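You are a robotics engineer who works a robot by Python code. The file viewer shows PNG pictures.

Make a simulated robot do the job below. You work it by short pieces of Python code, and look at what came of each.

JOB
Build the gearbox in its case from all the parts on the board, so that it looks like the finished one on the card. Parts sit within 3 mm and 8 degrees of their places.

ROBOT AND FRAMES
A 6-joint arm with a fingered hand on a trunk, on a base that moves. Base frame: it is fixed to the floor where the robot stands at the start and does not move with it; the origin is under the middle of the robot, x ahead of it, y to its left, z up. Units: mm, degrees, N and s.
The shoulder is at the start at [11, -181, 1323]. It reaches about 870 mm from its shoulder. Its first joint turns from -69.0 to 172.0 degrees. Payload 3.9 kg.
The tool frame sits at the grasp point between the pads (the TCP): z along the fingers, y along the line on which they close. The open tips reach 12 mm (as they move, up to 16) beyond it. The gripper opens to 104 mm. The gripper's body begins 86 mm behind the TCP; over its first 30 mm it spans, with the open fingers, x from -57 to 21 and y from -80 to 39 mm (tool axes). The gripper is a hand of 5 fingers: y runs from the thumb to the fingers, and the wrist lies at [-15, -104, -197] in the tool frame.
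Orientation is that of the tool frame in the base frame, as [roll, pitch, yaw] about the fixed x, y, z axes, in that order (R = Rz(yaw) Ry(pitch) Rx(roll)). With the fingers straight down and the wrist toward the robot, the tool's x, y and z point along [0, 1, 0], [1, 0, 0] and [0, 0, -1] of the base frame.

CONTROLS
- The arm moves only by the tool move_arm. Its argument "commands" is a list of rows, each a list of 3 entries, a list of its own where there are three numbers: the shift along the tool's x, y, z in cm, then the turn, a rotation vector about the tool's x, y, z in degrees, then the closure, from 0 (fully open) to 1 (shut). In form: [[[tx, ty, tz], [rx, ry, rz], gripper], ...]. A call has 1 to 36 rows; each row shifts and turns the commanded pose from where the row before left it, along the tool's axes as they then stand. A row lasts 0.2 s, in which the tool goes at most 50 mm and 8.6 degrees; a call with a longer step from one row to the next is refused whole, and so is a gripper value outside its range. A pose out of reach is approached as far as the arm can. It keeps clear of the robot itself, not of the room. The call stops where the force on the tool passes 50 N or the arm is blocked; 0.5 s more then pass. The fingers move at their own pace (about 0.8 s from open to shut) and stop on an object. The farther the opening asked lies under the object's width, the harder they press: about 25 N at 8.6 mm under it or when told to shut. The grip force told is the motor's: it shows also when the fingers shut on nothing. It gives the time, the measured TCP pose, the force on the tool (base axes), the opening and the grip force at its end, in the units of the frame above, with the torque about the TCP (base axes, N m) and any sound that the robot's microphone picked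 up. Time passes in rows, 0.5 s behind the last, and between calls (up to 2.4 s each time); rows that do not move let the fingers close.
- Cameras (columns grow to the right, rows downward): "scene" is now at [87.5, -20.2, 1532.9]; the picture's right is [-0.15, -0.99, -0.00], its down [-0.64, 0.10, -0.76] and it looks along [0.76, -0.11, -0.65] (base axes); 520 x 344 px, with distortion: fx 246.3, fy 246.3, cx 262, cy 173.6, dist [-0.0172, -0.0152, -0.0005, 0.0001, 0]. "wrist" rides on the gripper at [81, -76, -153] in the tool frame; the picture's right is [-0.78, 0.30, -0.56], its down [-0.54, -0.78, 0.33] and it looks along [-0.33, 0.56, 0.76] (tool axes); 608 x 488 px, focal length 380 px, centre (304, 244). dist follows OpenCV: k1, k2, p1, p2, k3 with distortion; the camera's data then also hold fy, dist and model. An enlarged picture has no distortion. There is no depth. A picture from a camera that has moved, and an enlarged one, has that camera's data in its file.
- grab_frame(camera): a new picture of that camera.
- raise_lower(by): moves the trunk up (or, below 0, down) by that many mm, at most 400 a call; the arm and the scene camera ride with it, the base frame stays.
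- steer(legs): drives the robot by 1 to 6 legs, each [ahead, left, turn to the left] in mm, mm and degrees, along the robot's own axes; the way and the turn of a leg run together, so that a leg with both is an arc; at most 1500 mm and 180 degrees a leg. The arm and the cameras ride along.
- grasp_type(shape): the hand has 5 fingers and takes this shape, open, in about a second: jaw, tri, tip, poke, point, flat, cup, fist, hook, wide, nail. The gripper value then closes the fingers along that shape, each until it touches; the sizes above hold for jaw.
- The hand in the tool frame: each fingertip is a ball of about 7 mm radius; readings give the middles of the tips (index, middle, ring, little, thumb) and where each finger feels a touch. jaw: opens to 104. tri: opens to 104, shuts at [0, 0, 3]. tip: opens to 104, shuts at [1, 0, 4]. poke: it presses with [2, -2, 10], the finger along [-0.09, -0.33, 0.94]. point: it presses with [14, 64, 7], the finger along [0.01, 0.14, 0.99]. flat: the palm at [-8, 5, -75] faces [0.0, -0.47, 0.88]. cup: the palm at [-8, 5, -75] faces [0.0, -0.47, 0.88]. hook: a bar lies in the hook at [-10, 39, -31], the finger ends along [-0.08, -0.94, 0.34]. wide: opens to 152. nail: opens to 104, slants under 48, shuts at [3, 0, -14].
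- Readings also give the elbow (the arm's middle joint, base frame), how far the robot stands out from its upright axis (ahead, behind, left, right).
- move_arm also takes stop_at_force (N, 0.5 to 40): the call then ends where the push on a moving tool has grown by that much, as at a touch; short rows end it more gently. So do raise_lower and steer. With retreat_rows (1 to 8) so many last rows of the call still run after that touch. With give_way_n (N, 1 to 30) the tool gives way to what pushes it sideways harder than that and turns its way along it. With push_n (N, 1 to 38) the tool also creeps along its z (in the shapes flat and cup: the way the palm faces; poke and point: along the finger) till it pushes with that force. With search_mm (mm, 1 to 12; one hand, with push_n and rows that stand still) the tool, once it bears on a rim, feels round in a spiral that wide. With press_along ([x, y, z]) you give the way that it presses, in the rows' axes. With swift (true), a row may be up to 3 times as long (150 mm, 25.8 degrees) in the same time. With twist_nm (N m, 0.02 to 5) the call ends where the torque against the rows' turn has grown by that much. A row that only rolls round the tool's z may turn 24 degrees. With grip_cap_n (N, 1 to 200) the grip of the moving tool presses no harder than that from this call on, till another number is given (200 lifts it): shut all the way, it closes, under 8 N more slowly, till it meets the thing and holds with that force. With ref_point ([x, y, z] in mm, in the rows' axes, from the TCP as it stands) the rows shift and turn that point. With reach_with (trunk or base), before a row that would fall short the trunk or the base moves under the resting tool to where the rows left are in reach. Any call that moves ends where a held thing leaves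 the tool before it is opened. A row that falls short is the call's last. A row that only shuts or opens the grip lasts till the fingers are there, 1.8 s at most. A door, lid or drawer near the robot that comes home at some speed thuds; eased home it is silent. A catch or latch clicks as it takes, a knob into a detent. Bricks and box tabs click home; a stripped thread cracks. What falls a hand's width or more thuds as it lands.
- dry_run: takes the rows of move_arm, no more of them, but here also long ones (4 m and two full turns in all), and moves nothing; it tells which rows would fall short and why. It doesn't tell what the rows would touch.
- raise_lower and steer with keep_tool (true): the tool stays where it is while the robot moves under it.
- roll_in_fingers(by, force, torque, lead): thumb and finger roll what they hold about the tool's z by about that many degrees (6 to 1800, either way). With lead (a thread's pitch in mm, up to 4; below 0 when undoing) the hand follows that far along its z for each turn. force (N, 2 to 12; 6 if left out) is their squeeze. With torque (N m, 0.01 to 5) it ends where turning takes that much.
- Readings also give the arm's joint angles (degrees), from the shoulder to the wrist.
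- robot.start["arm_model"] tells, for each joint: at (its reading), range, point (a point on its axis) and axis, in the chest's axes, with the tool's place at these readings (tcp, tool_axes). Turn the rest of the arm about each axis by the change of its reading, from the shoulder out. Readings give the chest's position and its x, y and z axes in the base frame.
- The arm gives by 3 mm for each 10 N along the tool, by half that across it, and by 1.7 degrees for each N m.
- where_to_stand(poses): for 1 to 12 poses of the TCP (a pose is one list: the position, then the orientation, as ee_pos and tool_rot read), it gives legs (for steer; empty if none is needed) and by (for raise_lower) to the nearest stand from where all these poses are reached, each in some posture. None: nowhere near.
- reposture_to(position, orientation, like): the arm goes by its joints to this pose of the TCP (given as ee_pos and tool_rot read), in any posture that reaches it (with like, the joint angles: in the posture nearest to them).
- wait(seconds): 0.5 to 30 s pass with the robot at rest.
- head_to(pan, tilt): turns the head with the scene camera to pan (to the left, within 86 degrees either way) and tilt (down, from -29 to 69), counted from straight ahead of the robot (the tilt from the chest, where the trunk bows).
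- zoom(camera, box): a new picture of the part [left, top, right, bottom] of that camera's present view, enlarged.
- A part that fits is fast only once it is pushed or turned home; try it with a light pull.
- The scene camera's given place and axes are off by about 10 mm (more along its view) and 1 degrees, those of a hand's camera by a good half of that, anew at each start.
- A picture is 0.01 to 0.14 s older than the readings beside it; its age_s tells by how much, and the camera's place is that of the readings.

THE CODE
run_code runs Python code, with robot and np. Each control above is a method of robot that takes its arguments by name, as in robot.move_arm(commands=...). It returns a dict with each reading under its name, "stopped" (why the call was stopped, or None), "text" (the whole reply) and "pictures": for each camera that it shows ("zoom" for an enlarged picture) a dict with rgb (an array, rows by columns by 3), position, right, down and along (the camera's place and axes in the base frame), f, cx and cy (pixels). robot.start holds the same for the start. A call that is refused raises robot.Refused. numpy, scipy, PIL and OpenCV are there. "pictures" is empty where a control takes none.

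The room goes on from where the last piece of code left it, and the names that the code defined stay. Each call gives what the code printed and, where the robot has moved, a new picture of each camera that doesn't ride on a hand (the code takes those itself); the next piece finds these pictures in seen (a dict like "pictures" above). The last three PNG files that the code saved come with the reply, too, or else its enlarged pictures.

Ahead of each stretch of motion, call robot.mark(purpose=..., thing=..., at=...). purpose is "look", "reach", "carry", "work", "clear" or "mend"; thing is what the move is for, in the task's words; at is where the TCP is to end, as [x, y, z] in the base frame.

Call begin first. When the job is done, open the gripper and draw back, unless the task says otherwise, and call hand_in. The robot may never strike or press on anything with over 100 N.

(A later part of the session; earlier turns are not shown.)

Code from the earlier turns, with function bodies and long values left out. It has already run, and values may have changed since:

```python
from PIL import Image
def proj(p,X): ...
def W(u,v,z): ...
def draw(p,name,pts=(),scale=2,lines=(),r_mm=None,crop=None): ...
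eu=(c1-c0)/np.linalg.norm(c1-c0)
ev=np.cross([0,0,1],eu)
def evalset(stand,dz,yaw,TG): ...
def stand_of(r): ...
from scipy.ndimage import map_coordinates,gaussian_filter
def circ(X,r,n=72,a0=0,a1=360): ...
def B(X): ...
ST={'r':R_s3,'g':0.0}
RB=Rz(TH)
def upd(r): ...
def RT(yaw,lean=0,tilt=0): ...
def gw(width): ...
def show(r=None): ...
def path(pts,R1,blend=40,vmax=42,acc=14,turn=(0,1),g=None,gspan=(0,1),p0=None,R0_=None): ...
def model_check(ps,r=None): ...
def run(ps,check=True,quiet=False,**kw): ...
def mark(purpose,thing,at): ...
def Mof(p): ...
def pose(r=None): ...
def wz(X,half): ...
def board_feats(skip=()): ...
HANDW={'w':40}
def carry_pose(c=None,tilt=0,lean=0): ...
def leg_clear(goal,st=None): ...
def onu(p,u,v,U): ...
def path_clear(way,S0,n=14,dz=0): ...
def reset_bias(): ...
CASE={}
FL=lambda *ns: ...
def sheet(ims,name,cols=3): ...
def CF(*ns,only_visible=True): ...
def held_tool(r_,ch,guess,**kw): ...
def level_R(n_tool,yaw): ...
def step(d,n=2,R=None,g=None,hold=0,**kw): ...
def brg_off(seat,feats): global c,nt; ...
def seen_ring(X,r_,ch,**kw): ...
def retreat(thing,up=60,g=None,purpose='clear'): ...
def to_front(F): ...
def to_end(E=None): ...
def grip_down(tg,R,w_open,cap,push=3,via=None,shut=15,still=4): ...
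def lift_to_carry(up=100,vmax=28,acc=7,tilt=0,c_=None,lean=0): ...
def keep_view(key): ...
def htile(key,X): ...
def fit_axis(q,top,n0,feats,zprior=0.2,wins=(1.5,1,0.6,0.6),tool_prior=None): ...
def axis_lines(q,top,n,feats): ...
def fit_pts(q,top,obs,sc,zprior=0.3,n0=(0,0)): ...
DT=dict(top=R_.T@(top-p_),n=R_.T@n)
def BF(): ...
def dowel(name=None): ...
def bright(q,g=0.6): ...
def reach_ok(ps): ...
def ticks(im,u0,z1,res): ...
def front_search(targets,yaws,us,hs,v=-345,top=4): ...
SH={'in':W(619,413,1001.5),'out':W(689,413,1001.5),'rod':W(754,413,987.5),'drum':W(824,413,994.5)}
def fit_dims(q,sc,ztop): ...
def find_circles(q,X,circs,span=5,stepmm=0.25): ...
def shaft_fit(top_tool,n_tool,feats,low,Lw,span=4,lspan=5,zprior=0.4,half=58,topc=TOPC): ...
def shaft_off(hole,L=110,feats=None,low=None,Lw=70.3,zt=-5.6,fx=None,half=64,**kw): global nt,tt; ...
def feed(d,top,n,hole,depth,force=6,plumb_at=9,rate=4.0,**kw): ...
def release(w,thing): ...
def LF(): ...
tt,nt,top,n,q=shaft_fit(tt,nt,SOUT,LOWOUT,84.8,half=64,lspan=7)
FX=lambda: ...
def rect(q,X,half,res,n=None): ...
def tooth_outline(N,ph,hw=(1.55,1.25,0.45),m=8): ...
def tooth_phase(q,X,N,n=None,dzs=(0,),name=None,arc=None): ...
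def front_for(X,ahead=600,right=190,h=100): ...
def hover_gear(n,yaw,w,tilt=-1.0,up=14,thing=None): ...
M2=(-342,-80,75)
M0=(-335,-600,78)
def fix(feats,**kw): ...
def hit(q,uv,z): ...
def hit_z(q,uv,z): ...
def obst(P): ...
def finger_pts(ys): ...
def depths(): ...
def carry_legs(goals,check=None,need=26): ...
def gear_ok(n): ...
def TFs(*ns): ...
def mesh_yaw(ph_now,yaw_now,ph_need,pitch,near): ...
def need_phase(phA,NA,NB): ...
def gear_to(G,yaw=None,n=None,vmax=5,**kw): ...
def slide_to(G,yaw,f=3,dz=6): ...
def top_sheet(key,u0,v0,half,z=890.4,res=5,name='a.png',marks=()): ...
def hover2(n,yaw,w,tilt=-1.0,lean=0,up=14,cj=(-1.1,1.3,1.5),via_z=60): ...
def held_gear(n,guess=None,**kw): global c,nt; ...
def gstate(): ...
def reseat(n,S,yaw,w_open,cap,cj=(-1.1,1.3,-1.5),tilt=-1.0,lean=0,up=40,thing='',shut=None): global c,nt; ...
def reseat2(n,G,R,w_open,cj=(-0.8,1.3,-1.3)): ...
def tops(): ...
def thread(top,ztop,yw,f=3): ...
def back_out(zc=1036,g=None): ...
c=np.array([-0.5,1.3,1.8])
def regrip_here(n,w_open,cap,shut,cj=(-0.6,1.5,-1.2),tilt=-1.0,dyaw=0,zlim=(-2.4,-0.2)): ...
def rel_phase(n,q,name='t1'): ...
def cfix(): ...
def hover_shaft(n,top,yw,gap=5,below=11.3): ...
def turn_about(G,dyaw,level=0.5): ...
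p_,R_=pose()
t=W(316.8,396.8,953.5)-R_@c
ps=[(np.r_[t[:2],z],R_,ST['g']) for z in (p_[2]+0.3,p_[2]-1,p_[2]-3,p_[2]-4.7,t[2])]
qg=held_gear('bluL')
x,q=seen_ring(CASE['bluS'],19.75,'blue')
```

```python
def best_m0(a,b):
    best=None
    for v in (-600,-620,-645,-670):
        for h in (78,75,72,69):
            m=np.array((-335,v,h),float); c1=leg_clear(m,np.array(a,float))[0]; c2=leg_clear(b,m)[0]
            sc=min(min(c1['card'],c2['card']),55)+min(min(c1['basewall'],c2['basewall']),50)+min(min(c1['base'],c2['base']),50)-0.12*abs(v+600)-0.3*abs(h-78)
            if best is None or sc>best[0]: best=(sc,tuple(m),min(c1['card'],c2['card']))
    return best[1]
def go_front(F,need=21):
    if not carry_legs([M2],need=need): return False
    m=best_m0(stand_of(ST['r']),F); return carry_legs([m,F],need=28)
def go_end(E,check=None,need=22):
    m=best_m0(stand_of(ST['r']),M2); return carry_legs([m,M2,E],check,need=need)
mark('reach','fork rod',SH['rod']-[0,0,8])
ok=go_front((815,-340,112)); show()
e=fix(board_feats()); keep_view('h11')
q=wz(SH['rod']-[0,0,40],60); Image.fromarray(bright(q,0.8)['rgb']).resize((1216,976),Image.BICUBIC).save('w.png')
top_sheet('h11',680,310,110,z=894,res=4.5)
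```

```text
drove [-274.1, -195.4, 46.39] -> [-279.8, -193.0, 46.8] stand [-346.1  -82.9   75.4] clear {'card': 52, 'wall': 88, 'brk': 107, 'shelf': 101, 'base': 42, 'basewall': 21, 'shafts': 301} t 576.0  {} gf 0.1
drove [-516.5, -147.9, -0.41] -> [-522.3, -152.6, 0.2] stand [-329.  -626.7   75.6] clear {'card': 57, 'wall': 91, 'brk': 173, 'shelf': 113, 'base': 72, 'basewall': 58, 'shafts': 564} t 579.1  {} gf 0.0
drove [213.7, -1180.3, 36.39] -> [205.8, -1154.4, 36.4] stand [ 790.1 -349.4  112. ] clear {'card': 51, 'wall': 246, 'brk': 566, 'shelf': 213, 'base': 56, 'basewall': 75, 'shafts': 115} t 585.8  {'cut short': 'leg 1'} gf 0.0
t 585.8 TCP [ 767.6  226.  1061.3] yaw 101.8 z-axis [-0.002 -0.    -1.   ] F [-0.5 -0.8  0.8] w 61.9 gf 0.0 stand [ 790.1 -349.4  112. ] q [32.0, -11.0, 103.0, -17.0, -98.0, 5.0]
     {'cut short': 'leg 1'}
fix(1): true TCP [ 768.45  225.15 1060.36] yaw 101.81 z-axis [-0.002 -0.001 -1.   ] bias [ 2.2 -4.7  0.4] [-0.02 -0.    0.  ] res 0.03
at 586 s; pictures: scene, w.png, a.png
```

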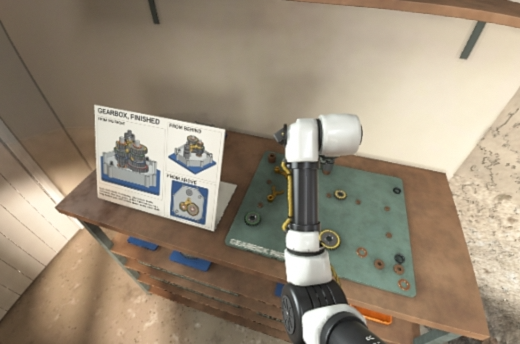

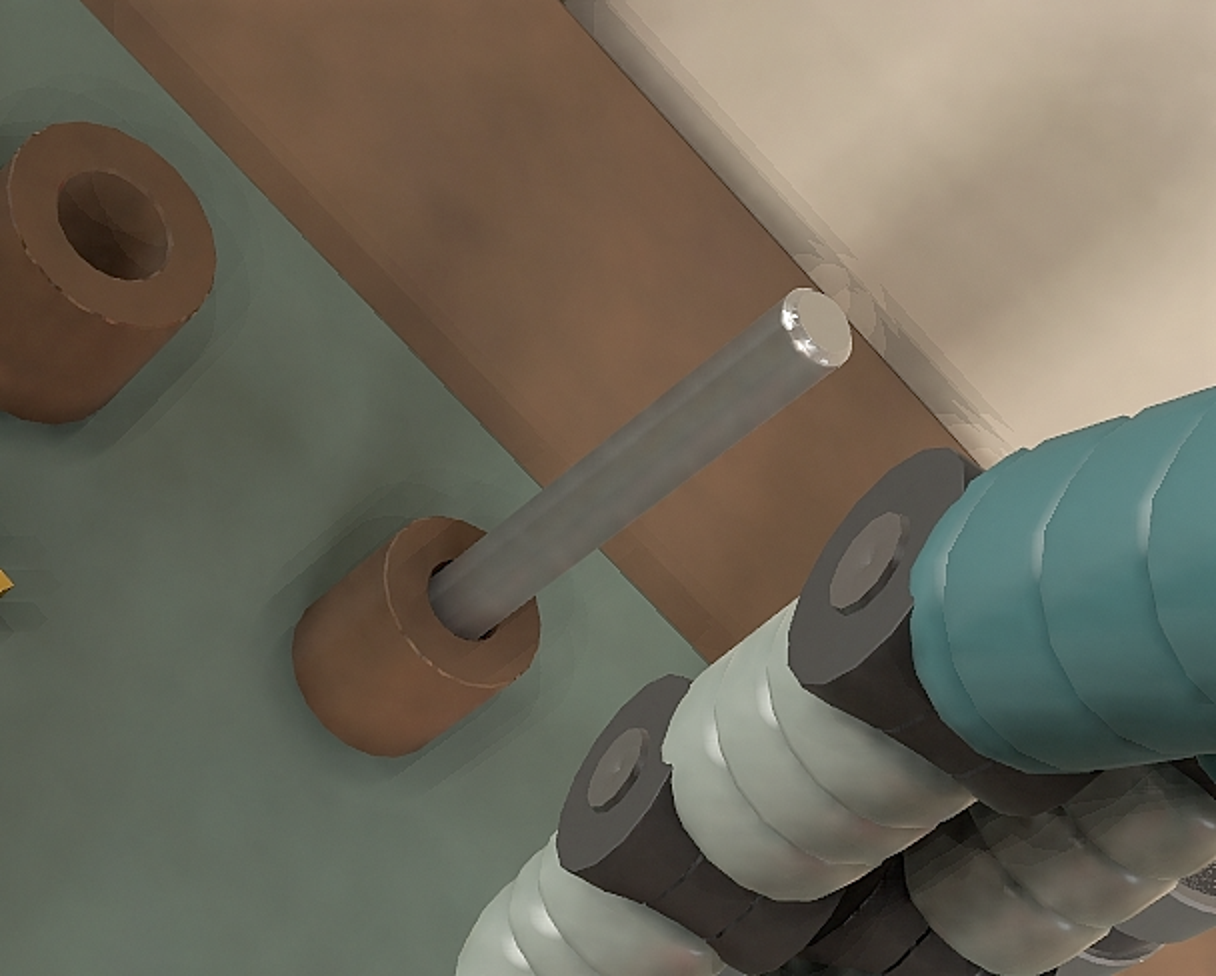

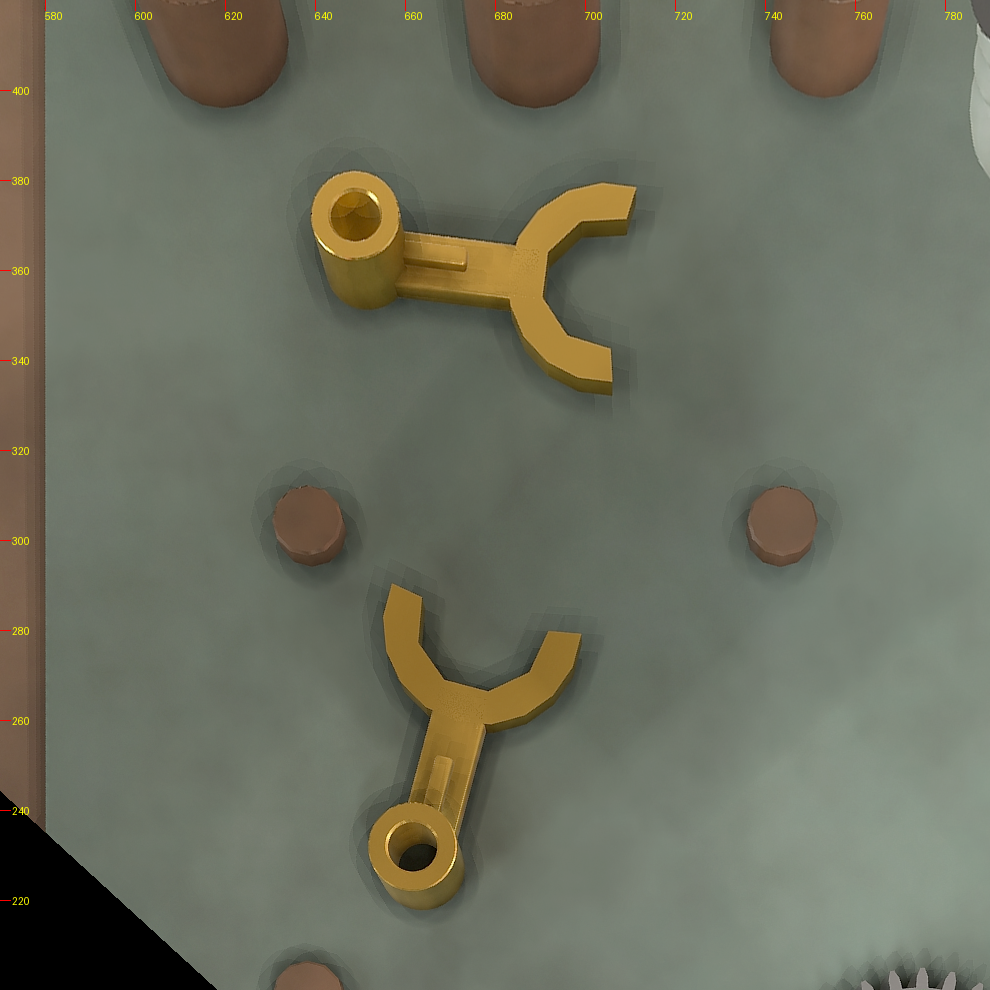

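```python
R=RT(107,0,-3); ct=np.array([-0.8,1.0,-5.6]); tg=SH['rod']-R@ct; HANDW['w']=30
ps=path([tg+[0,0,50]+RB@[2,-15,0],tg+[0,0,24]],R,g=gw(30),gspan=(0,0.8),vmax=35,acc=10,blend=30)
print(reach_ok(ps+[(tg,R,gw(30))]))
r=run(ps)
q=wz(SH['rod']-[0,0,35],48)
RODF=[('c',0,3.9,'lum',0,-180,180),('c',1.0,4.95,'lum',0,-100,100),('s',8,60,4.95,'lum',0,-1),('s',8,60,4.95,'lum',0,1)]
top=find_circles(q,SH['rod'],[(0,3.9,'lum',0),(1.0,4.95,'lum',0)],6)
top,n,e=fit_axis(q,top,np.array([0,0,1.]),RODF,zprior=0.3,wins=(1.2,0.8,0.6)); print(B(top),np.degrees(RB.T@n)[:2],e)
draw(bright(q,0.8),'a.png',lines=axis_lines(q,top,n,RODF)+[circ(np.r_[top[:2],914.4],12.3)],scale=2)
```

```text
True
check {'card': 148, 'wall': 81, 'shelf': 147, 'brk': 569, 'ik': 0, 'lim': 14} 9 rows
t 588.0 TCP [ 757.8  413.2 1002.2] yaw 106.7 z-axis [-0.011  0.049 -0.999] F [ 0.   0.4 -0.5] w 30.3 gf 0.1 stand [ 790.1 -349.4  112. ] q [57.0, 1.0, 44.0, -3.0, -61.0, 5.0]
     {"joints allow a turn about the tool's z of": [40.0, -30.0]}
[755.50868829 413.03310808 987.54286252] [-1.8465039 -4.2973568] [(58, 0.01, 0.17), (38, 0.04, 0.07), (25, 0.01, 0.03), (30, 0.04, 0.06)]
at 588 s; pictures: scene, a.png
```

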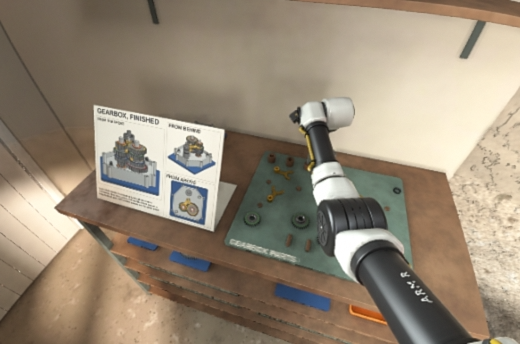

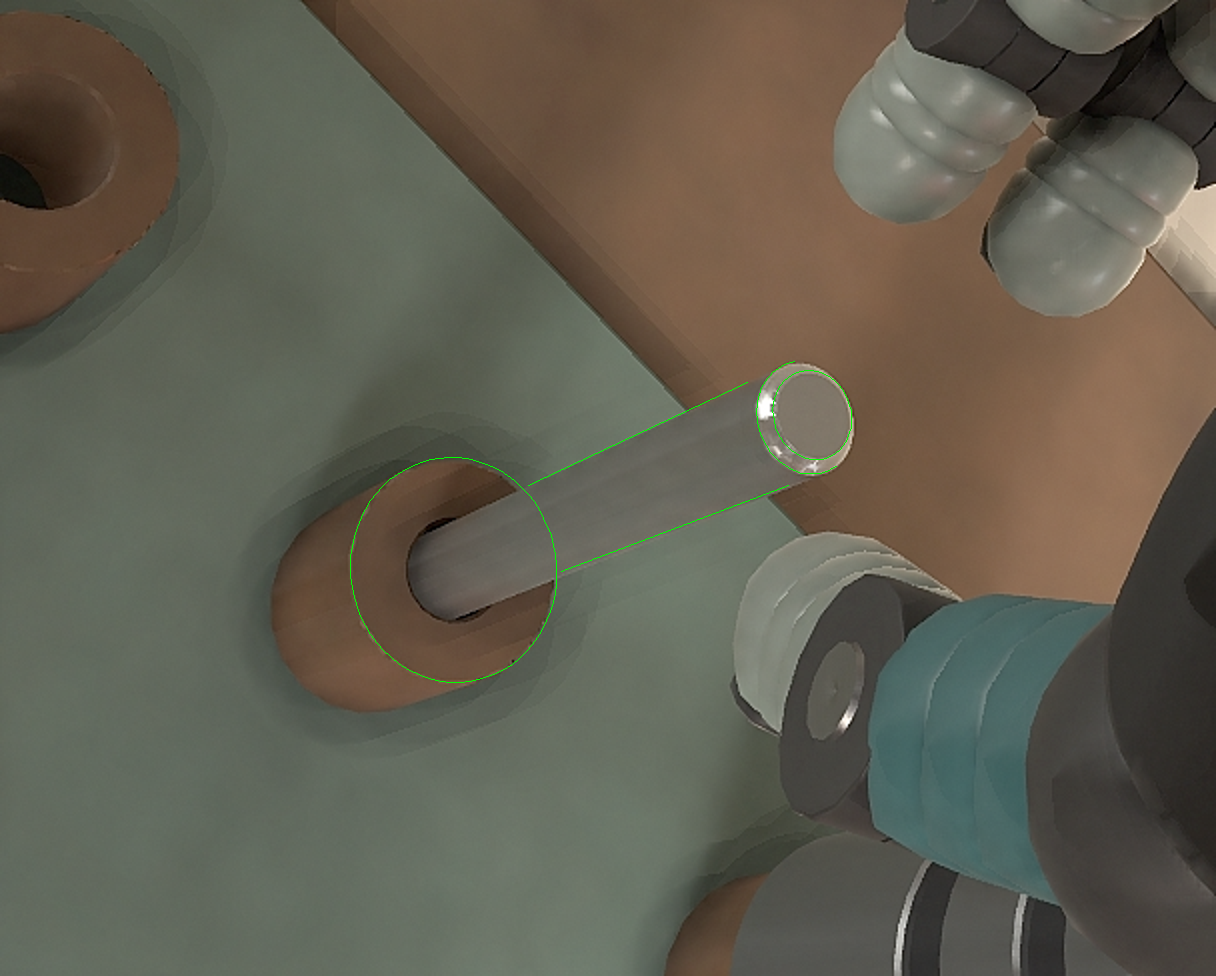

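```python
print(tt,DT)
SH['rod']=np.r_[top[:2],987.5]
ct=np.array([-0.8,2.8,-5.6]); tg=SH['rod']-R@ct
r=run(path([tg],R,g=gw(22),vmax=10,acc=5))
def rod_top(guess,span=3):
    p_,R_=pose(); X=p_+R_@np.array(guess,float); q=wz(X,14); t=find_circles(q,X,[(0,3.75,'lum',0),(1.1,4.95,'lum',0)],span,0.1); return R_.T@(t-p_),q,t
p_,R_=pose(); tt,q,t=rod_top(R_.T@(SH['rod']-p_)); print('top in tool',tt.round(2),r['fingertips'])
draw(bright(q,0.8),'a.png',lines=[circ(t,3.75),circ(t-[0,0,1.1],4.95)],scale=1.5)
```

```text
[ 0.94197266  3.57268576 -5.80700178] {'top': array([ 0.55419727,  3.56045609, -0.7682325 ]), 'n': array([-0.05353994,  0.15709323, -0.98613143])}
check {'card': 157, 'wall': 81, 'shelf': 171, 'brk': 573, 'ik': 0, 'lim': 24} 4 rows
t 589.2 TCP [754.2 408.5 982.8] yaw 107.1 z-axis [-0.013  0.049 -0.999] F [0.3 0.1 0.5] w 22.2 gf 0.1 stand [ 790.1 -349.4  112. ] q [56.0, 1.0, 43.0, -3.0, -58.0, 5.0]
     {"joints allow a turn about the tool's z of": [40.0, -30.0]}
top in tool [-1.68  3.78 -4.55] [[8.4, 16.6, 4.3], [-9.7, 17.3, 4.4], [-24.7, -7.1, -55.7], [-36.3, -7.9, -61.6], [0.3, -18.4, 3.0]]
at 589 s; pictures: scene, a.png
```

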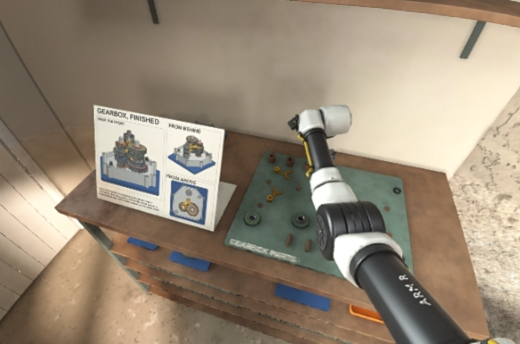

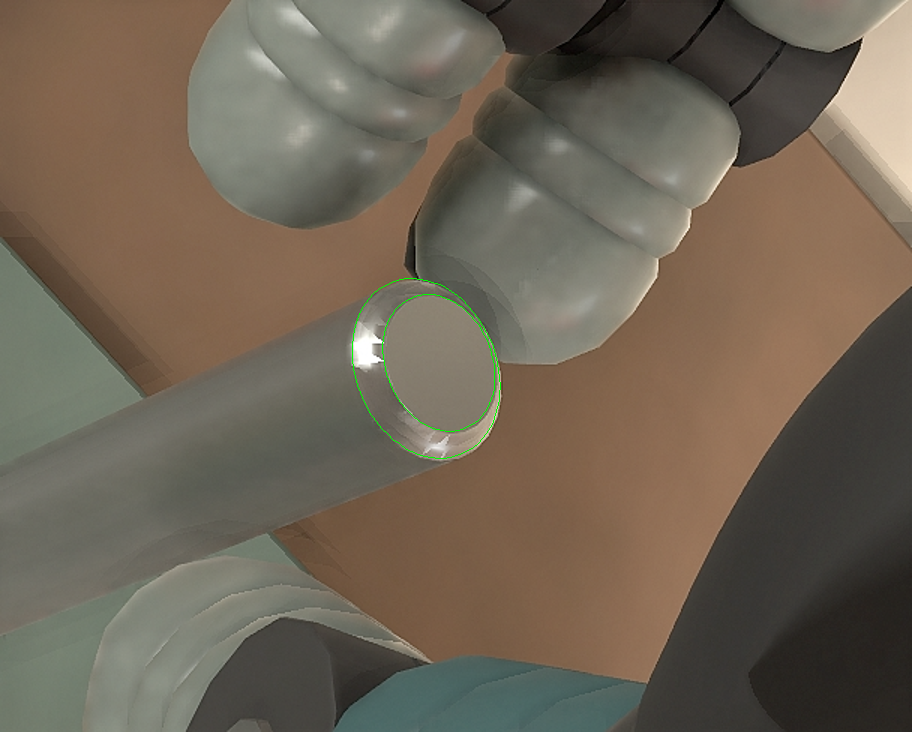

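```python
R=RT(107,0,-7); ct=np.array([0.0,3.9,-5.4]); tg=t-R@ct
r=run([(tg,R,gw(22)),(tg,R,gw(22)),(tg,R,1.0)],grip_cap_n=7); print(r['fingertips'])
p_,R_=pose(); tt,q,t=rod_top(R_.T@(t-p_)); print('top in tool',tt.round(2))
g=wz(t-[0,0,35],48); draw(bright(g,0.8),'a.png',lines=[circ(t,3.75),circ(t-[0,0,1.1],4.95),circ(t-[0,0,73],4.95)],scale=1.5)
```

```text
check {'card': 156, 'wall': 89, 'shelf': 200, 'brk': 586, 'ik': 0, 'lim': 24} 3 rows
t 591.3 TCP [754.9 409.1 983.1] yaw 107.2 z-axis [-0.041  0.116 -0.992] F [-0.7 -0.2 -0.4] w 2.7 gf 6.7 stand [ 790.1 -349.4  112. ] q [51.0, 1.0, 49.0, -3.0, -56.0, 5.0]
     {'mean force': [-0.03, 0.0, 0.28], 'touch': [[4.1, 4.8, 4.9], [-3.5, 4.0, 3.7], None, None, [0.0, -4.5, 2.6]], "joints allow a turn about the tool's z of": [50.0, -40.0]}
[[8.4, 6.6, 3.7], [-8.4, 5.8, 3.7], [-24.7, -6.6, -58.1], [-36.9, -8.0, -64.5], [-0.8, -8.9, 1.8]]
top in tool [-1.47  4.51 -3.92]
at 591 s; pictures: scene, a.png
```

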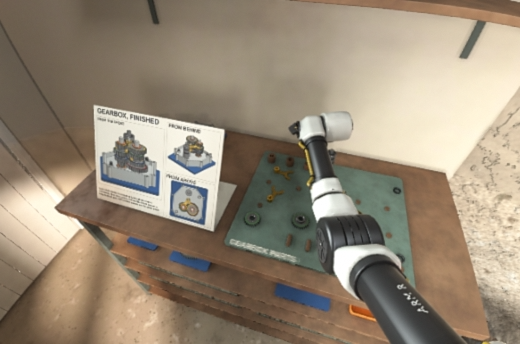

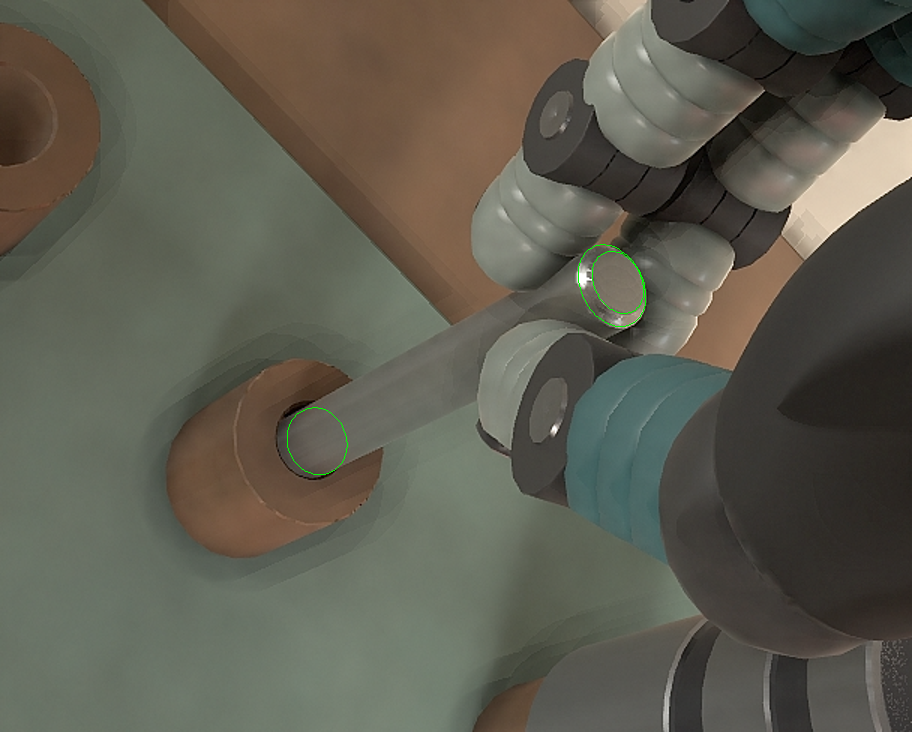

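```python
mark('carry','fork rod',W(291.8,444.5,990)); HANDW['w']=6
CARRY_HI=(540,-195,1082,-10)
p0,R0_=pose(); cpw,Rc_=carry_pose(CARRY_HI,tilt=-7)
ps=[(p0+[0,0,z],R0_,1.0) for z in (4,12,22)]+path([p0+[0,0,75],cpw],Rc_,turn=(0.25,1),vmax=32,acc=12,p0=p0+[0,0,22],R0_=R0_,blend=30)
r=run(ps); print(r['fingertips'])
p_,R_=pose(); tt,q,t=rod_top(tt); print('top in tool',tt.round(2))
g=wz(t-[0,0,48],58); draw(bright(g,0.8),'a.png',lines=[circ(t,3.75),circ(t-[0,0,1.1],4.95),circ(t-[0,0,95],4.95)],scale=2)
```

```text
check {'card': 155, 'wall': 89, 'shelf': 134, 'brk': 576, 'ik': 0, 'lim': 11} 12 rows
t 594.7 TCP [ 769.6  222.9 1080.9] yaw 102.1 z-axis [-0.029  0.118 -0.993] F [ 0.3 -0.1 -1. ] w 2.6 gf 6.4 stand [ 790.1 -349.4  112. ] q [30.0, -13.0, 109.0, -19.0, -94.0, 3.0]
     {'touch': [[4.3, 5.3, 3.0], [-3.6, 3.1, 1.9], None, None, [-0.1, -0.9, 3.0]], "joints allow a turn about the tool's z of": [0.0, -90.0]}
[[10.0, 6.9, 3.9], [-8.8, 2.7, 2.2], [-24.6, -3.8, -65.2], [-36.8, -5.9, -70.1], [-0.5, -6.8, 2.0]]
top in tool [-1.31  7.08 -3.6 ]
at 595 s; pictures: scene, a.png
```

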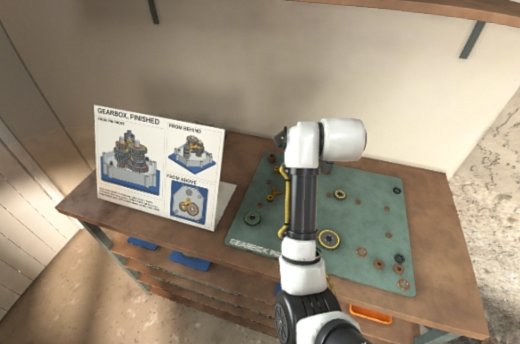

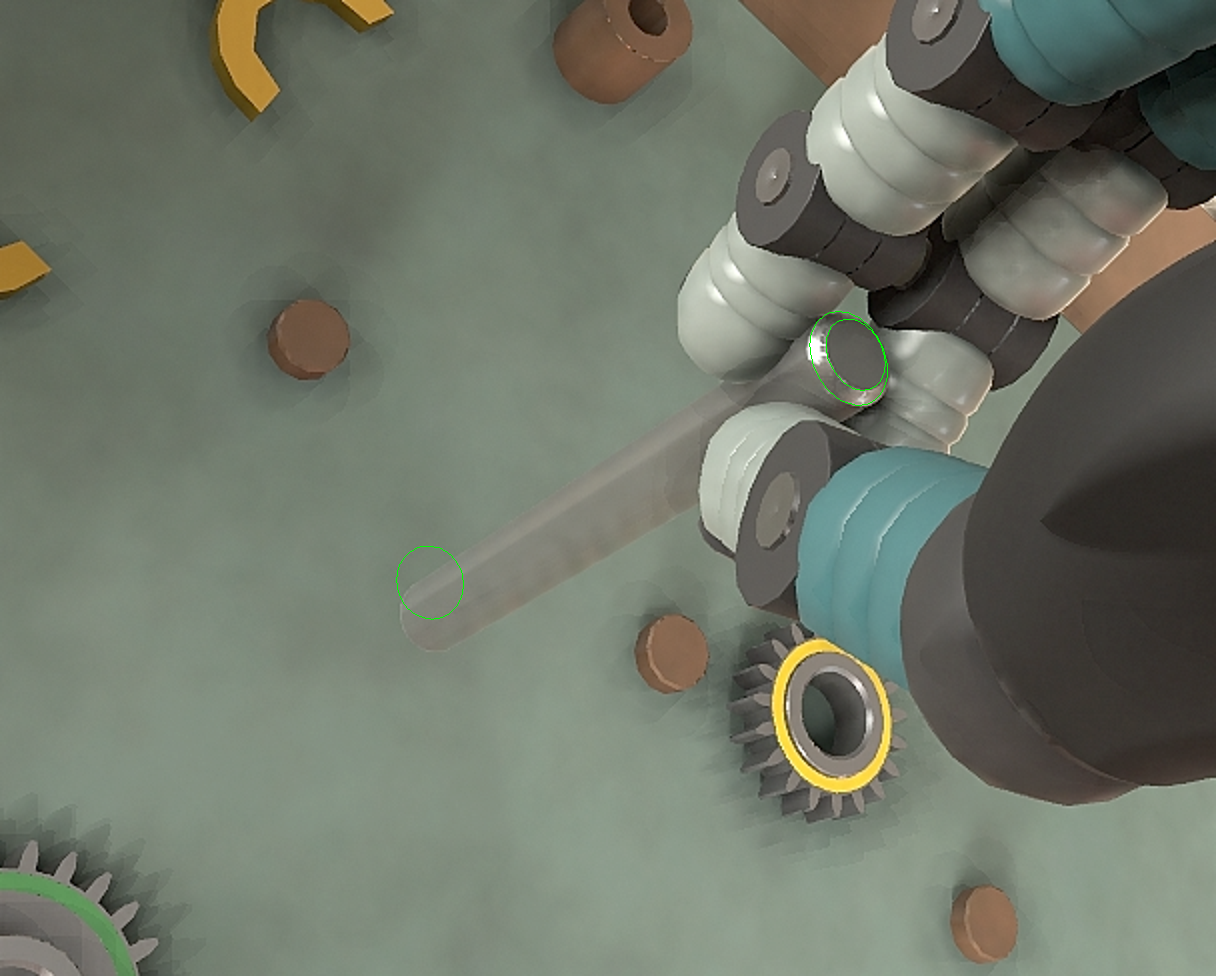

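```python
p_,R_=pose(); r=run([(p_,R_,1.0)]*3,grip_cap_n=3.5); print(r['fingertips'])
tt,q,t=rod_top(tt); print('top in tool',tt.round(2))
r=upd(robot.wait(seconds=2)); show(); print(r['fingertips'])
tt,q,t=rod_top(tt); print('top in tool',tt.round(2))
g=wz(t-[0,0,48],58); draw(bright(g,0.8),'a.png',lines=[circ(t,3.75),circ(t-[0,0,1.1],4.95),circ(t-[0,0,95],4.95)],scale=2)
```

```text
check {'card': 202, 'wall': 276, 'shelf': 225, 'brk': 651, 'ik': 0, 'lim': 11} 3 rows
t 595.8 TCP [ 769.4  223.1 1081. ] yaw 102.1 z-axis [-0.029  0.118 -0.993] F [-0.5  0.2 -0.3] w 0.3 gf 3.2 stand [ 790.1 -349.4  112. ] q [30.0, -13.0, 109.0, -19.0, -94.0, 3.0]
     {'mean force': [-0.2, -0.19, -0.63], 'touch': [[5.8, 5.2, 3.9], [-4.2, 3.0, 3.2], None, None, [-0.4, -2.3, 2.9]], "joints allow a turn about the tool's z of": [0.0, -90.0]}
[[9.6, 7.7, 3.7], [-9.7, 2.9, 3.7], [-25.2, -4.9, -62.9], [-36.9, -6.7, -68.3], [1.7, -8.4, 2.6]]
top in tool [-0.27  6.08 -3.72]
t 597.8 TCP [ 769.4  223.1 1081. ] yaw 102.1 z-axis [-0.029  0.118 -0.993] F [-0.   0.5 -0.5] w 0.2 gf 4.0 stand [ 790.1 -349.4  112. ] q [30.0, -13.0, 109.0, -19.0, -94.0, 3.0]
     {'mean force': [0.05, 0.07, -0.68], 'touch': [[5.4, 5.7, 3.7], [-3.3, 3.1, 3.3], None, None, [0.5, -2.0, 2.6]]}
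[[8.4, 9.0, 5.0], [-9.7, 2.9, 3.7], [-25.2, -5.2, -62.3], [-36.9, -6.7, -68.3], [1.7, -8.4, 2.6]]
top in tool [ 0.14  6.07 -3.72]
at 598 s; pictures: scene, a.png
```

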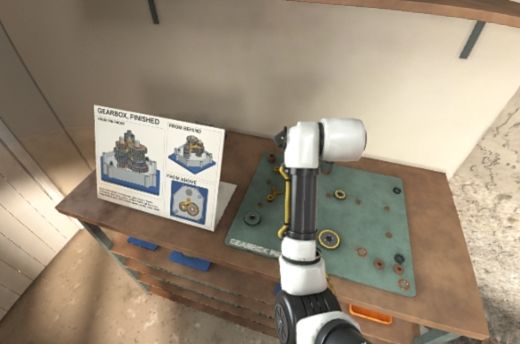

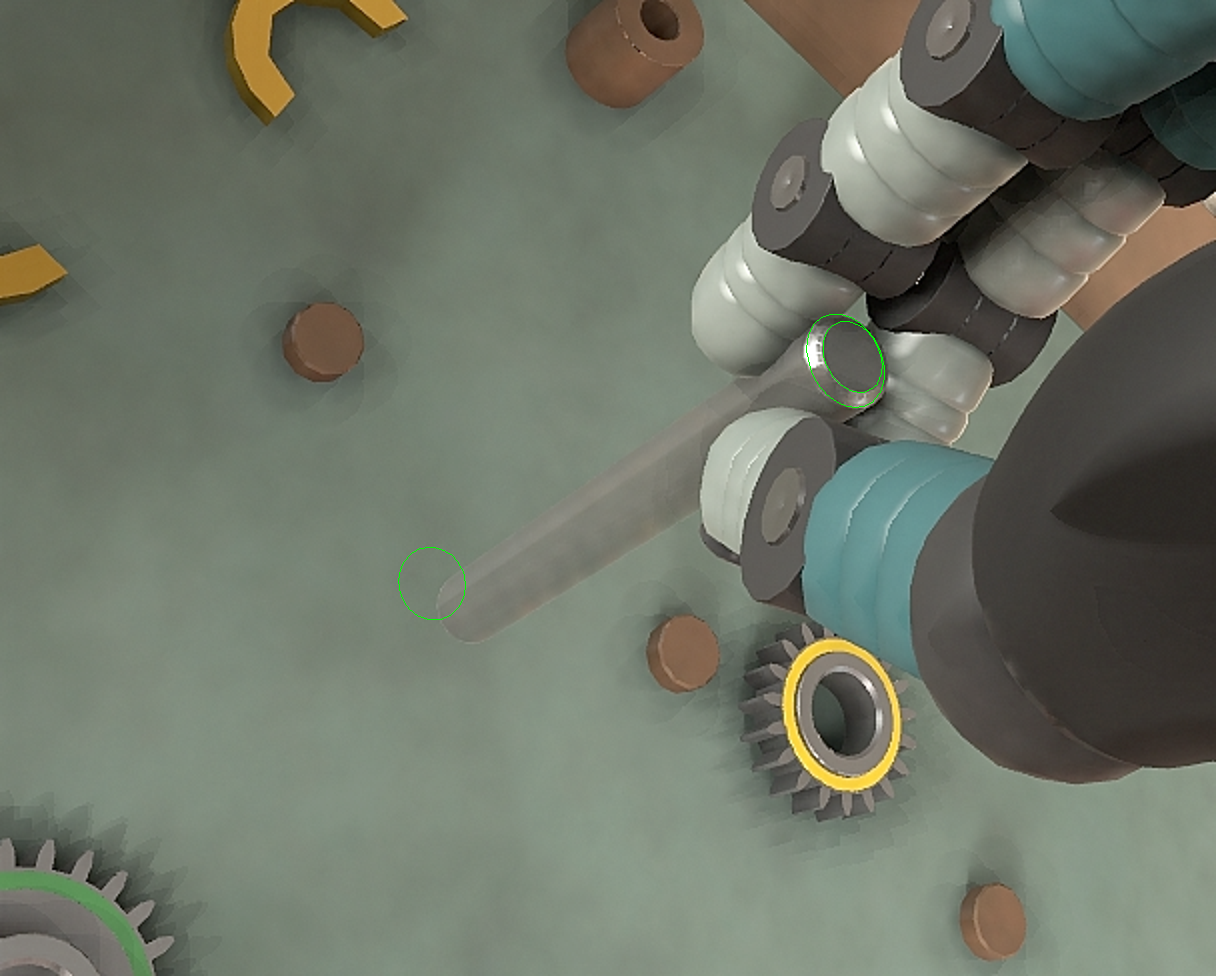

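```python
def rod_ok():
    global tt
    tt,q,t=rod_top(tt); tc=ST['r'].get('touch'); print('top in tool',tt.round(2),tc); return bool(tc) and sum(x is not None for x in tc)>=2
for st in [(-338,214,32),(-338,230,31)]:
    print(st,[ (y,(evalset(st,0,y,[(291,444,1060),(291,444,988)]) or [None])[0:3]) for y in (20,30)])
ok=go_end((-338,222,31.5),rod_ok); print(ok); show()
e=cfix(); tt,q,t=rod_top(tt)
g=wz(t-[0,0,48],58); draw(bright(g,0.8),'a.png',lines=[circ(t,3.75),circ(t-[0,0,1.1],4.95),circ(t-[0,0,95],4.95)],scale=2)
```

```text
(-338, 214, 32) [(20, (34, 9, {'card': 94, 'wall': 34, 'shelf': 100, 'brk': 35})), (30, (43, 11, {'card': 80, 'wall': 54, 'shelf': 100, 'brk': 43}))]
(-338, 230, 31) [(20, (34, 9, {'card': 99, 'wall': 34, 'shelf': 100, 'brk': 34})), (30, (43, 11, {'card': 85, 'wall': 54, 'shelf': 100, 'brk': 43}))]
drove [-153.7, 1159.7, -34.01] -> [-146.4, 1157.1, -33.9] stand [-333.  -593.7   78.1] clear {'card': 67, 'wall': 273, 'brk': 535, 'shelf': 220, 'base': 65, 'basewall': 69, 'shafts': 163} t 604.4  {} gf 3.5
top in tool [ 0.14  6.07 -3.72] [[4.8, 6.1, 3.6], [-3.7, 3.2, 4.5], None, None, [0.7, -2.2, 3.2]]
drove [497.6, 128.2, -3.11] -> [483.5, 135.4, -3.9] stand [-348.8  -92.    74.2] clear {'card': 70, 'wall': 109, 'brk': 167, 'shelf': 116, 'base': 67, 'basewall': 62, 'shafts': 568} t 608.4  {} gf 3.5
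top in tool [ 0.05  6.11 -3.72] [[4.9, 5.4, 4.6], [-3.4, 3.5, 4.0], None, None, [0.9, -2.0, 3.5]]
drove [262.8, 185.2, -42.71] -> [268.9, 188.5, -42.7] stand [-337.   228.7   31.5] clear {'card': 57, 'wall': 121, 'brk': 120, 'shelf': 93, 'base': 54, 'basewall': 31, 'shafts': 354} t 611.3  {} gf 3.4
top in tool [-0.17  6.13 -3.72] [[5.0, 6.1, 4.2], [-4.4, 4.3, 3.6], None, None, [0.4, -0.7, 3.2]]
True
t 611.3 TCP [ 224.5  345.9 1082.3] yaw 21.5 z-axis [ 0.115  0.049 -0.992] F [ 0.   0.4 -0.7] w 0.2 gf 3.4 stand [-337.   228.7   31.5] q [30.0, -13.0, 109.0, -20.0, -94.0, 3.0]
     {'touch': [[5.0, 6.1, 4.2], [-4.4, 4.3, 3.6], None, None, [0.4, -0.7, 3.2]]}
fix(7): true TCP [ 228.7   345.9  1081.09] yaw 21.88 z-axis [ 0.114  0.046 -0.992] bias [ 0.6 -2.   0.1] [-0.2   0.03  0.37] res 0.04
at 611 s; pictures: scene, a.png
```

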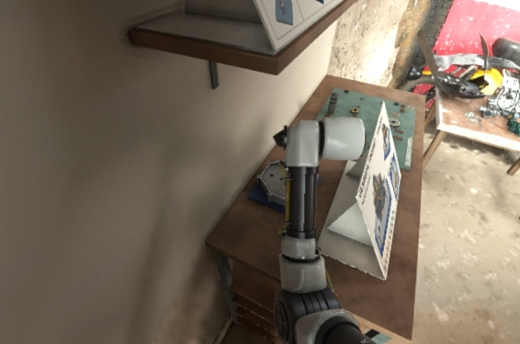

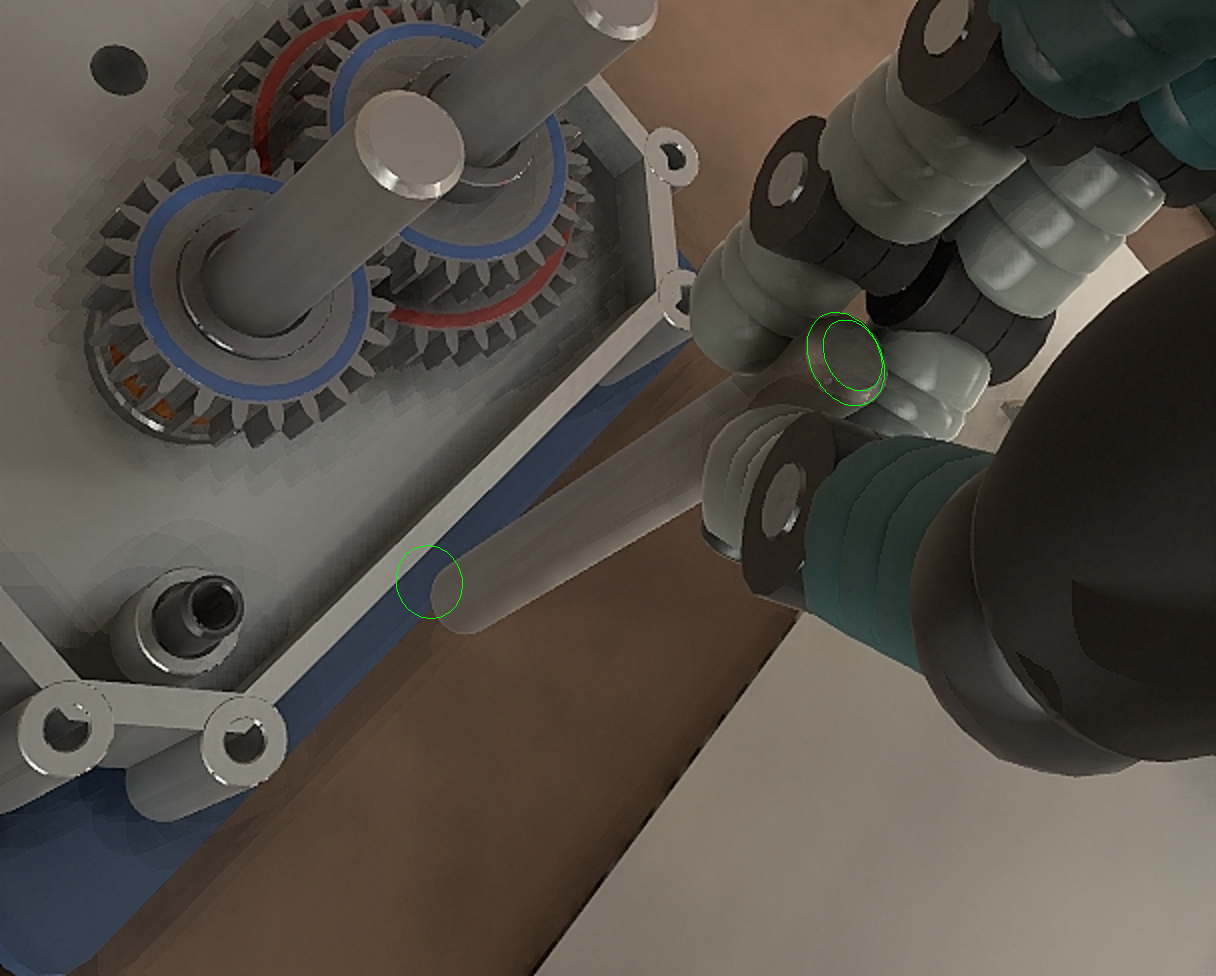

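```python
LR=96.5
RODH=[('c',0,3.75,'lum',0,-180,180),('c',1.1,4.95,'lum',0,-100,100),('s',30,88,4.95,'lum',0,-1),('s',45,88,4.95,'lum',0,1),('c',LR-1.1,4.95,'lum',0,-80,80)]
def rod_fit(low_guess=None,span=8,name='a.png'):
    global tt,nt
    tt,q,t=rod_top(tt); p_,R_=pose(); n=R_@nt if low_guess is None else np.array([0,0,1.])
    g=wz(t-n*48,58); lo=t-n*(LR-1.1)
    # coarse search of the lower end: its front arc and the outlines
    best=None; I=gaussian_filter(g['rgb'].astype(float),(1,1,0))
    for du in np.arange(-span,span+.01,0.4):
        for dv in np.arange(-span,span+.01,0.4):
            nn=t-(lo+du*eu+dv*ev); nn/=np.linalg.norm(nn); sc=0
            v=[]
            for dr in (-0.35,0.35):
                ft=[('s',35,90,4.95+dr,'lum',0,-1),('s',50,90,4.95+dr,'lum',0,1),('c',LR-1.1,4.95+dr,'lum',0,-80,80)]
                L=axis_lines(g,t,nn,ft); P_=np.vstack([np.linspace(L[0][0],L[0][1],12),np.linspace(L[1][0],L[1][1],12),L[2][::3]]); uv=proj(g,P_)
                v.append(I[np.clip(uv[:,1].round().astype(int),0,487),np.clip(uv[:,0].round().astype(int),0,607)])
            sc=np.sqrt(np.linalg.norm(v[0]-v[1],axis=1)).mean()
            if best is None or sc>best[0]: best=(sc,nn)
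    top,n,e=fit_axis(g,t,best[1],RODH,zprior=0.05,wins=(0.6,0.5))
    tt=R_.T@(top-p_); nt=R_.T@n; print('top in tool',tt.round(2),'lean',np.degrees(RB.T@n)[:2].round(2),'end',B(top-LR*n).round(2),e)
    if name: draw(bright(g,0.7),name,lines=axis_lines(g,top,n,RODH)+[(circ(CASE['rod'],5.16),(255,255,0))],scale=2)
    return top,n
top,n=rod_fit(True)
Rl=level_R(nt,30); et=tt-LR*nt
pts=[W(230,410,985),W(258,447,968),W(291.8,444.5,955),W(291.8,444.5,923.5)]
p0,R0_=pose(); e0=p0+R0_@et
pe=path(pts,Rl,p0=e0,R0_=R0_,vmax=28,acc=8,blend=25,turn=(0,0.7)); ps=[(p-R@et,R,g) for p,R,g in pe]
print([B(p).round().tolist() for p,_,_ in pe],reach_ok(ps),model_check(ps),(RB.T@Rl[:,2]).round(3))
```

```text
top in tool [ 0.03  6.2  -3.71] lean [-1.46  3.06] end [236.44 342.89 989.21] [(58, 0.04, 0.06), (29, 0.06, 0.07), (30, 0.1, 0.1), (30, 0.1, 0.1), (32, 0.01, 0.03)]
[[236.0, 351.0, 989.0], [234.0, 366.0, 988.0], [232.0, 389.0, 986.0], [237.0, 416.0, 981.0], [251.0, 437.0, 972.0], [274.0, 446.0, 962.0], [290.0, 445.0, 947.0], [292.0, 445.0, 931.0], [292.0, 445.0, 924.0]] False {'card': 63, 'wall': 72, 'shelf': 95, 'brk': 60, 'ik': 0, 'lim': 6} [ 0.074  0.111 -0.991]
at 611 s; pictures: scene, a.png
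```

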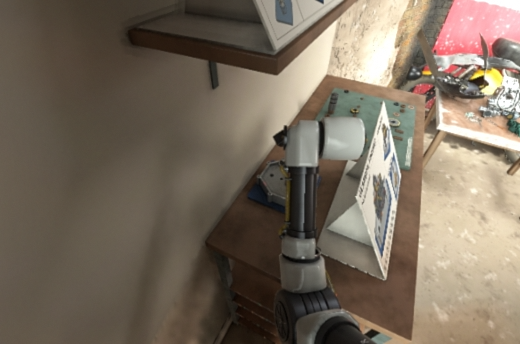

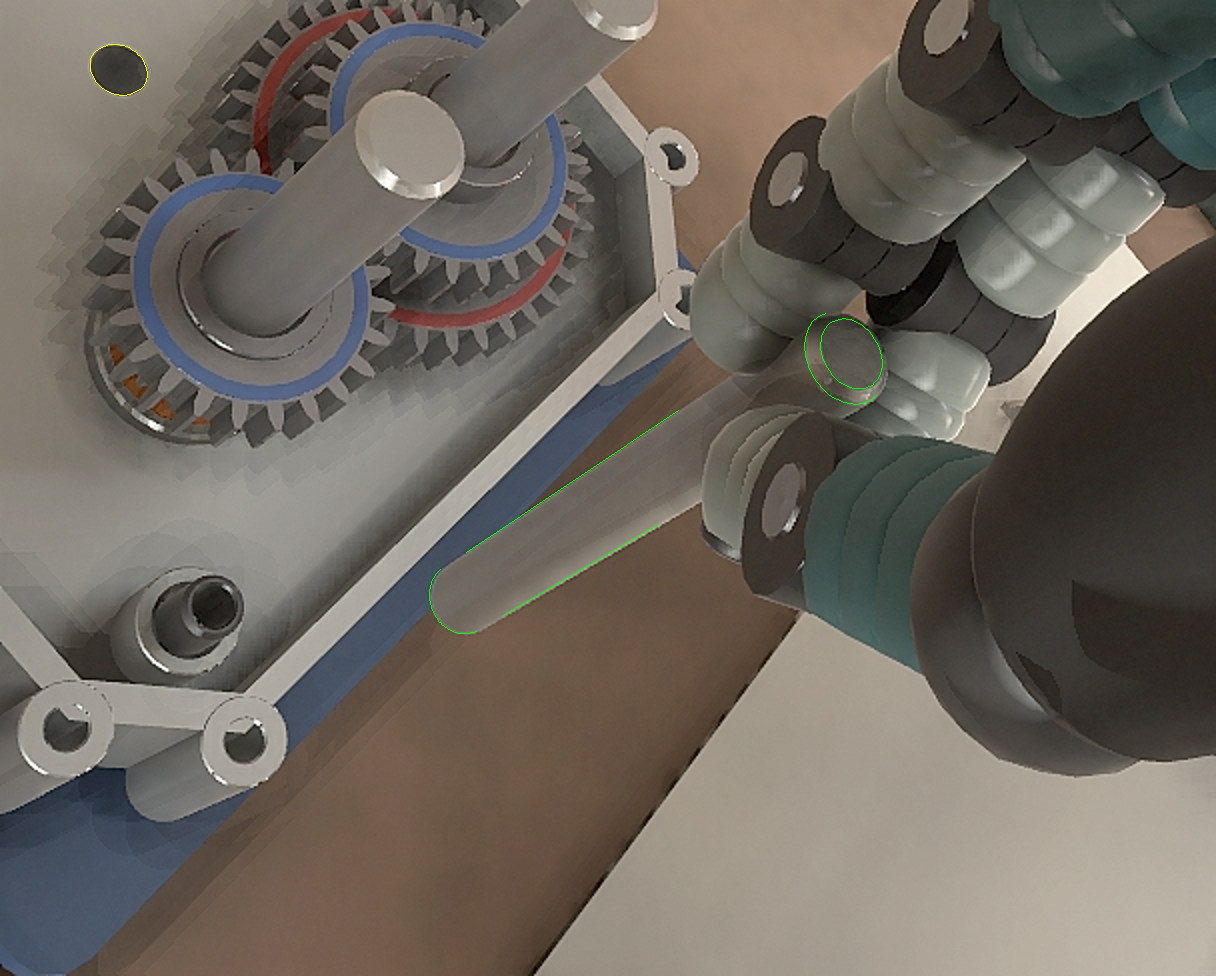

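```python
opts={'left':[W(234,405,985),W(262,446,968),W(291.8,444.5,955),W(291.8,444.5,923.5)],
      'over':[W(245,365,1022),W(289,440,1022),W(291.8,444.5,960),W(291.8,444.5,923.5)]}
for k,pts in opts.items():
  for yw in (30,38,45):
    Rl=level_R(nt,yw); pe=path(pts,Rl,p0=e0,R0_=R0_,vmax=28,acc=8,blend=22,turn=(0,0.35)); ps=[(p-R@et,R,g) for p,R,g in pe]
    dmin=min(np.linalg.norm((p-CASE['topL'])[:2]) for p,_,_ in pe if p[2]<1014)
    print(k,yw,len(ps),reach_ok(ps+[(ps[-1][0]-[0,0,25],Rl,1)]),model_check(ps),round(dmin))
```

```text
left 30 9 False {'card': 62, 'wall': 73, 'shelf': 94, 'brk': 64, 'ik': 0, 'lim': 9} 31
left 38 9 True {'card': 61, 'wall': 73, 'shelf': 92, 'brk': 78, 'ik': 0, 'lim': 12} 31
left 45 11 True {'card': 57, 'wall': 71, 'shelf': 90, 'brk': 91, 'ik': 0, 'lim': 12} 31
over 30 11 True {'card': 63, 'wall': 74, 'shelf': 59, 'brk': 50, 'ik': 0, 'lim': 12} 49
over 38 11 True {'card': 56, 'wall': 74, 'shelf': 55, 'brk': 67, 'ik': 0, 'lim': 12} 49
over 45 11 True {'card': 39, 'wall': 72, 'shelf': 52, 'brk': 82, 'ik': 0, 'lim': 13} 49
at 611 s; pictures: scene
```

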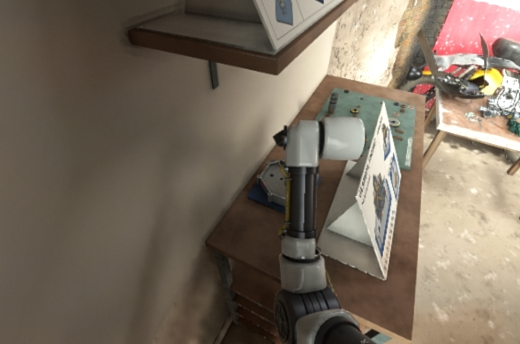

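```python
Rl=level_R(nt,38); pe=path(opts['left'],Rl,p0=e0,R0_=R0_,vmax=26,acc=7,blend=22,turn=(0,0.35)); ps=[(p-R@et,R,g) for p,R,g in pe]
r=run(ps); e=fix(CF('drum','r7','r8','r6','r5','r1')); top,n=rod_fit(span=5)
```

```text
check {'card': 61, 'wall': 74, 'shelf': 92, 'brk': 78, 'ik': 0, 'lim': 12} 10 rows
t 613.8 TCP [ 286.6  439.6 1016.6] yaw 38.0 z-axis [ 0.055  0.12  -0.991] F [ 0.4 -0.3 -0.8] w 0.2 gf 3.3 stand [-337.   228.7   31.5] q [38.0, -9.0, 82.0, -2.0, -76.0, -3.0]
     {'touch': [[4.8, 6.6, 3.6], [-4.2, 3.4, 4.2], None, None, [-0.7, -1.3, 3.7]], "joints allow a turn about the tool's z of": [30.0, -80.0]}
fix(5): true TCP [ 286.    438.95 1016.2 ] yaw 37.9 z-axis [ 0.058  0.122 -0.991] bias [ 0.1 -2.6 -0.3] [-0.08 -0.12  0.31] res 0.04
top in tool [ 0.55  5.19 -3.81] lean [-1.38  0.57] end [291.83 441.11 924.17] [(59, 0.01, 0.07), (26, 0.09, 0.1), (30, 0.02, 0.02), (30, 0.06, 0.06), (23, 0.01, 0.03)]
at 614 s; pictures: scene, a.png
```

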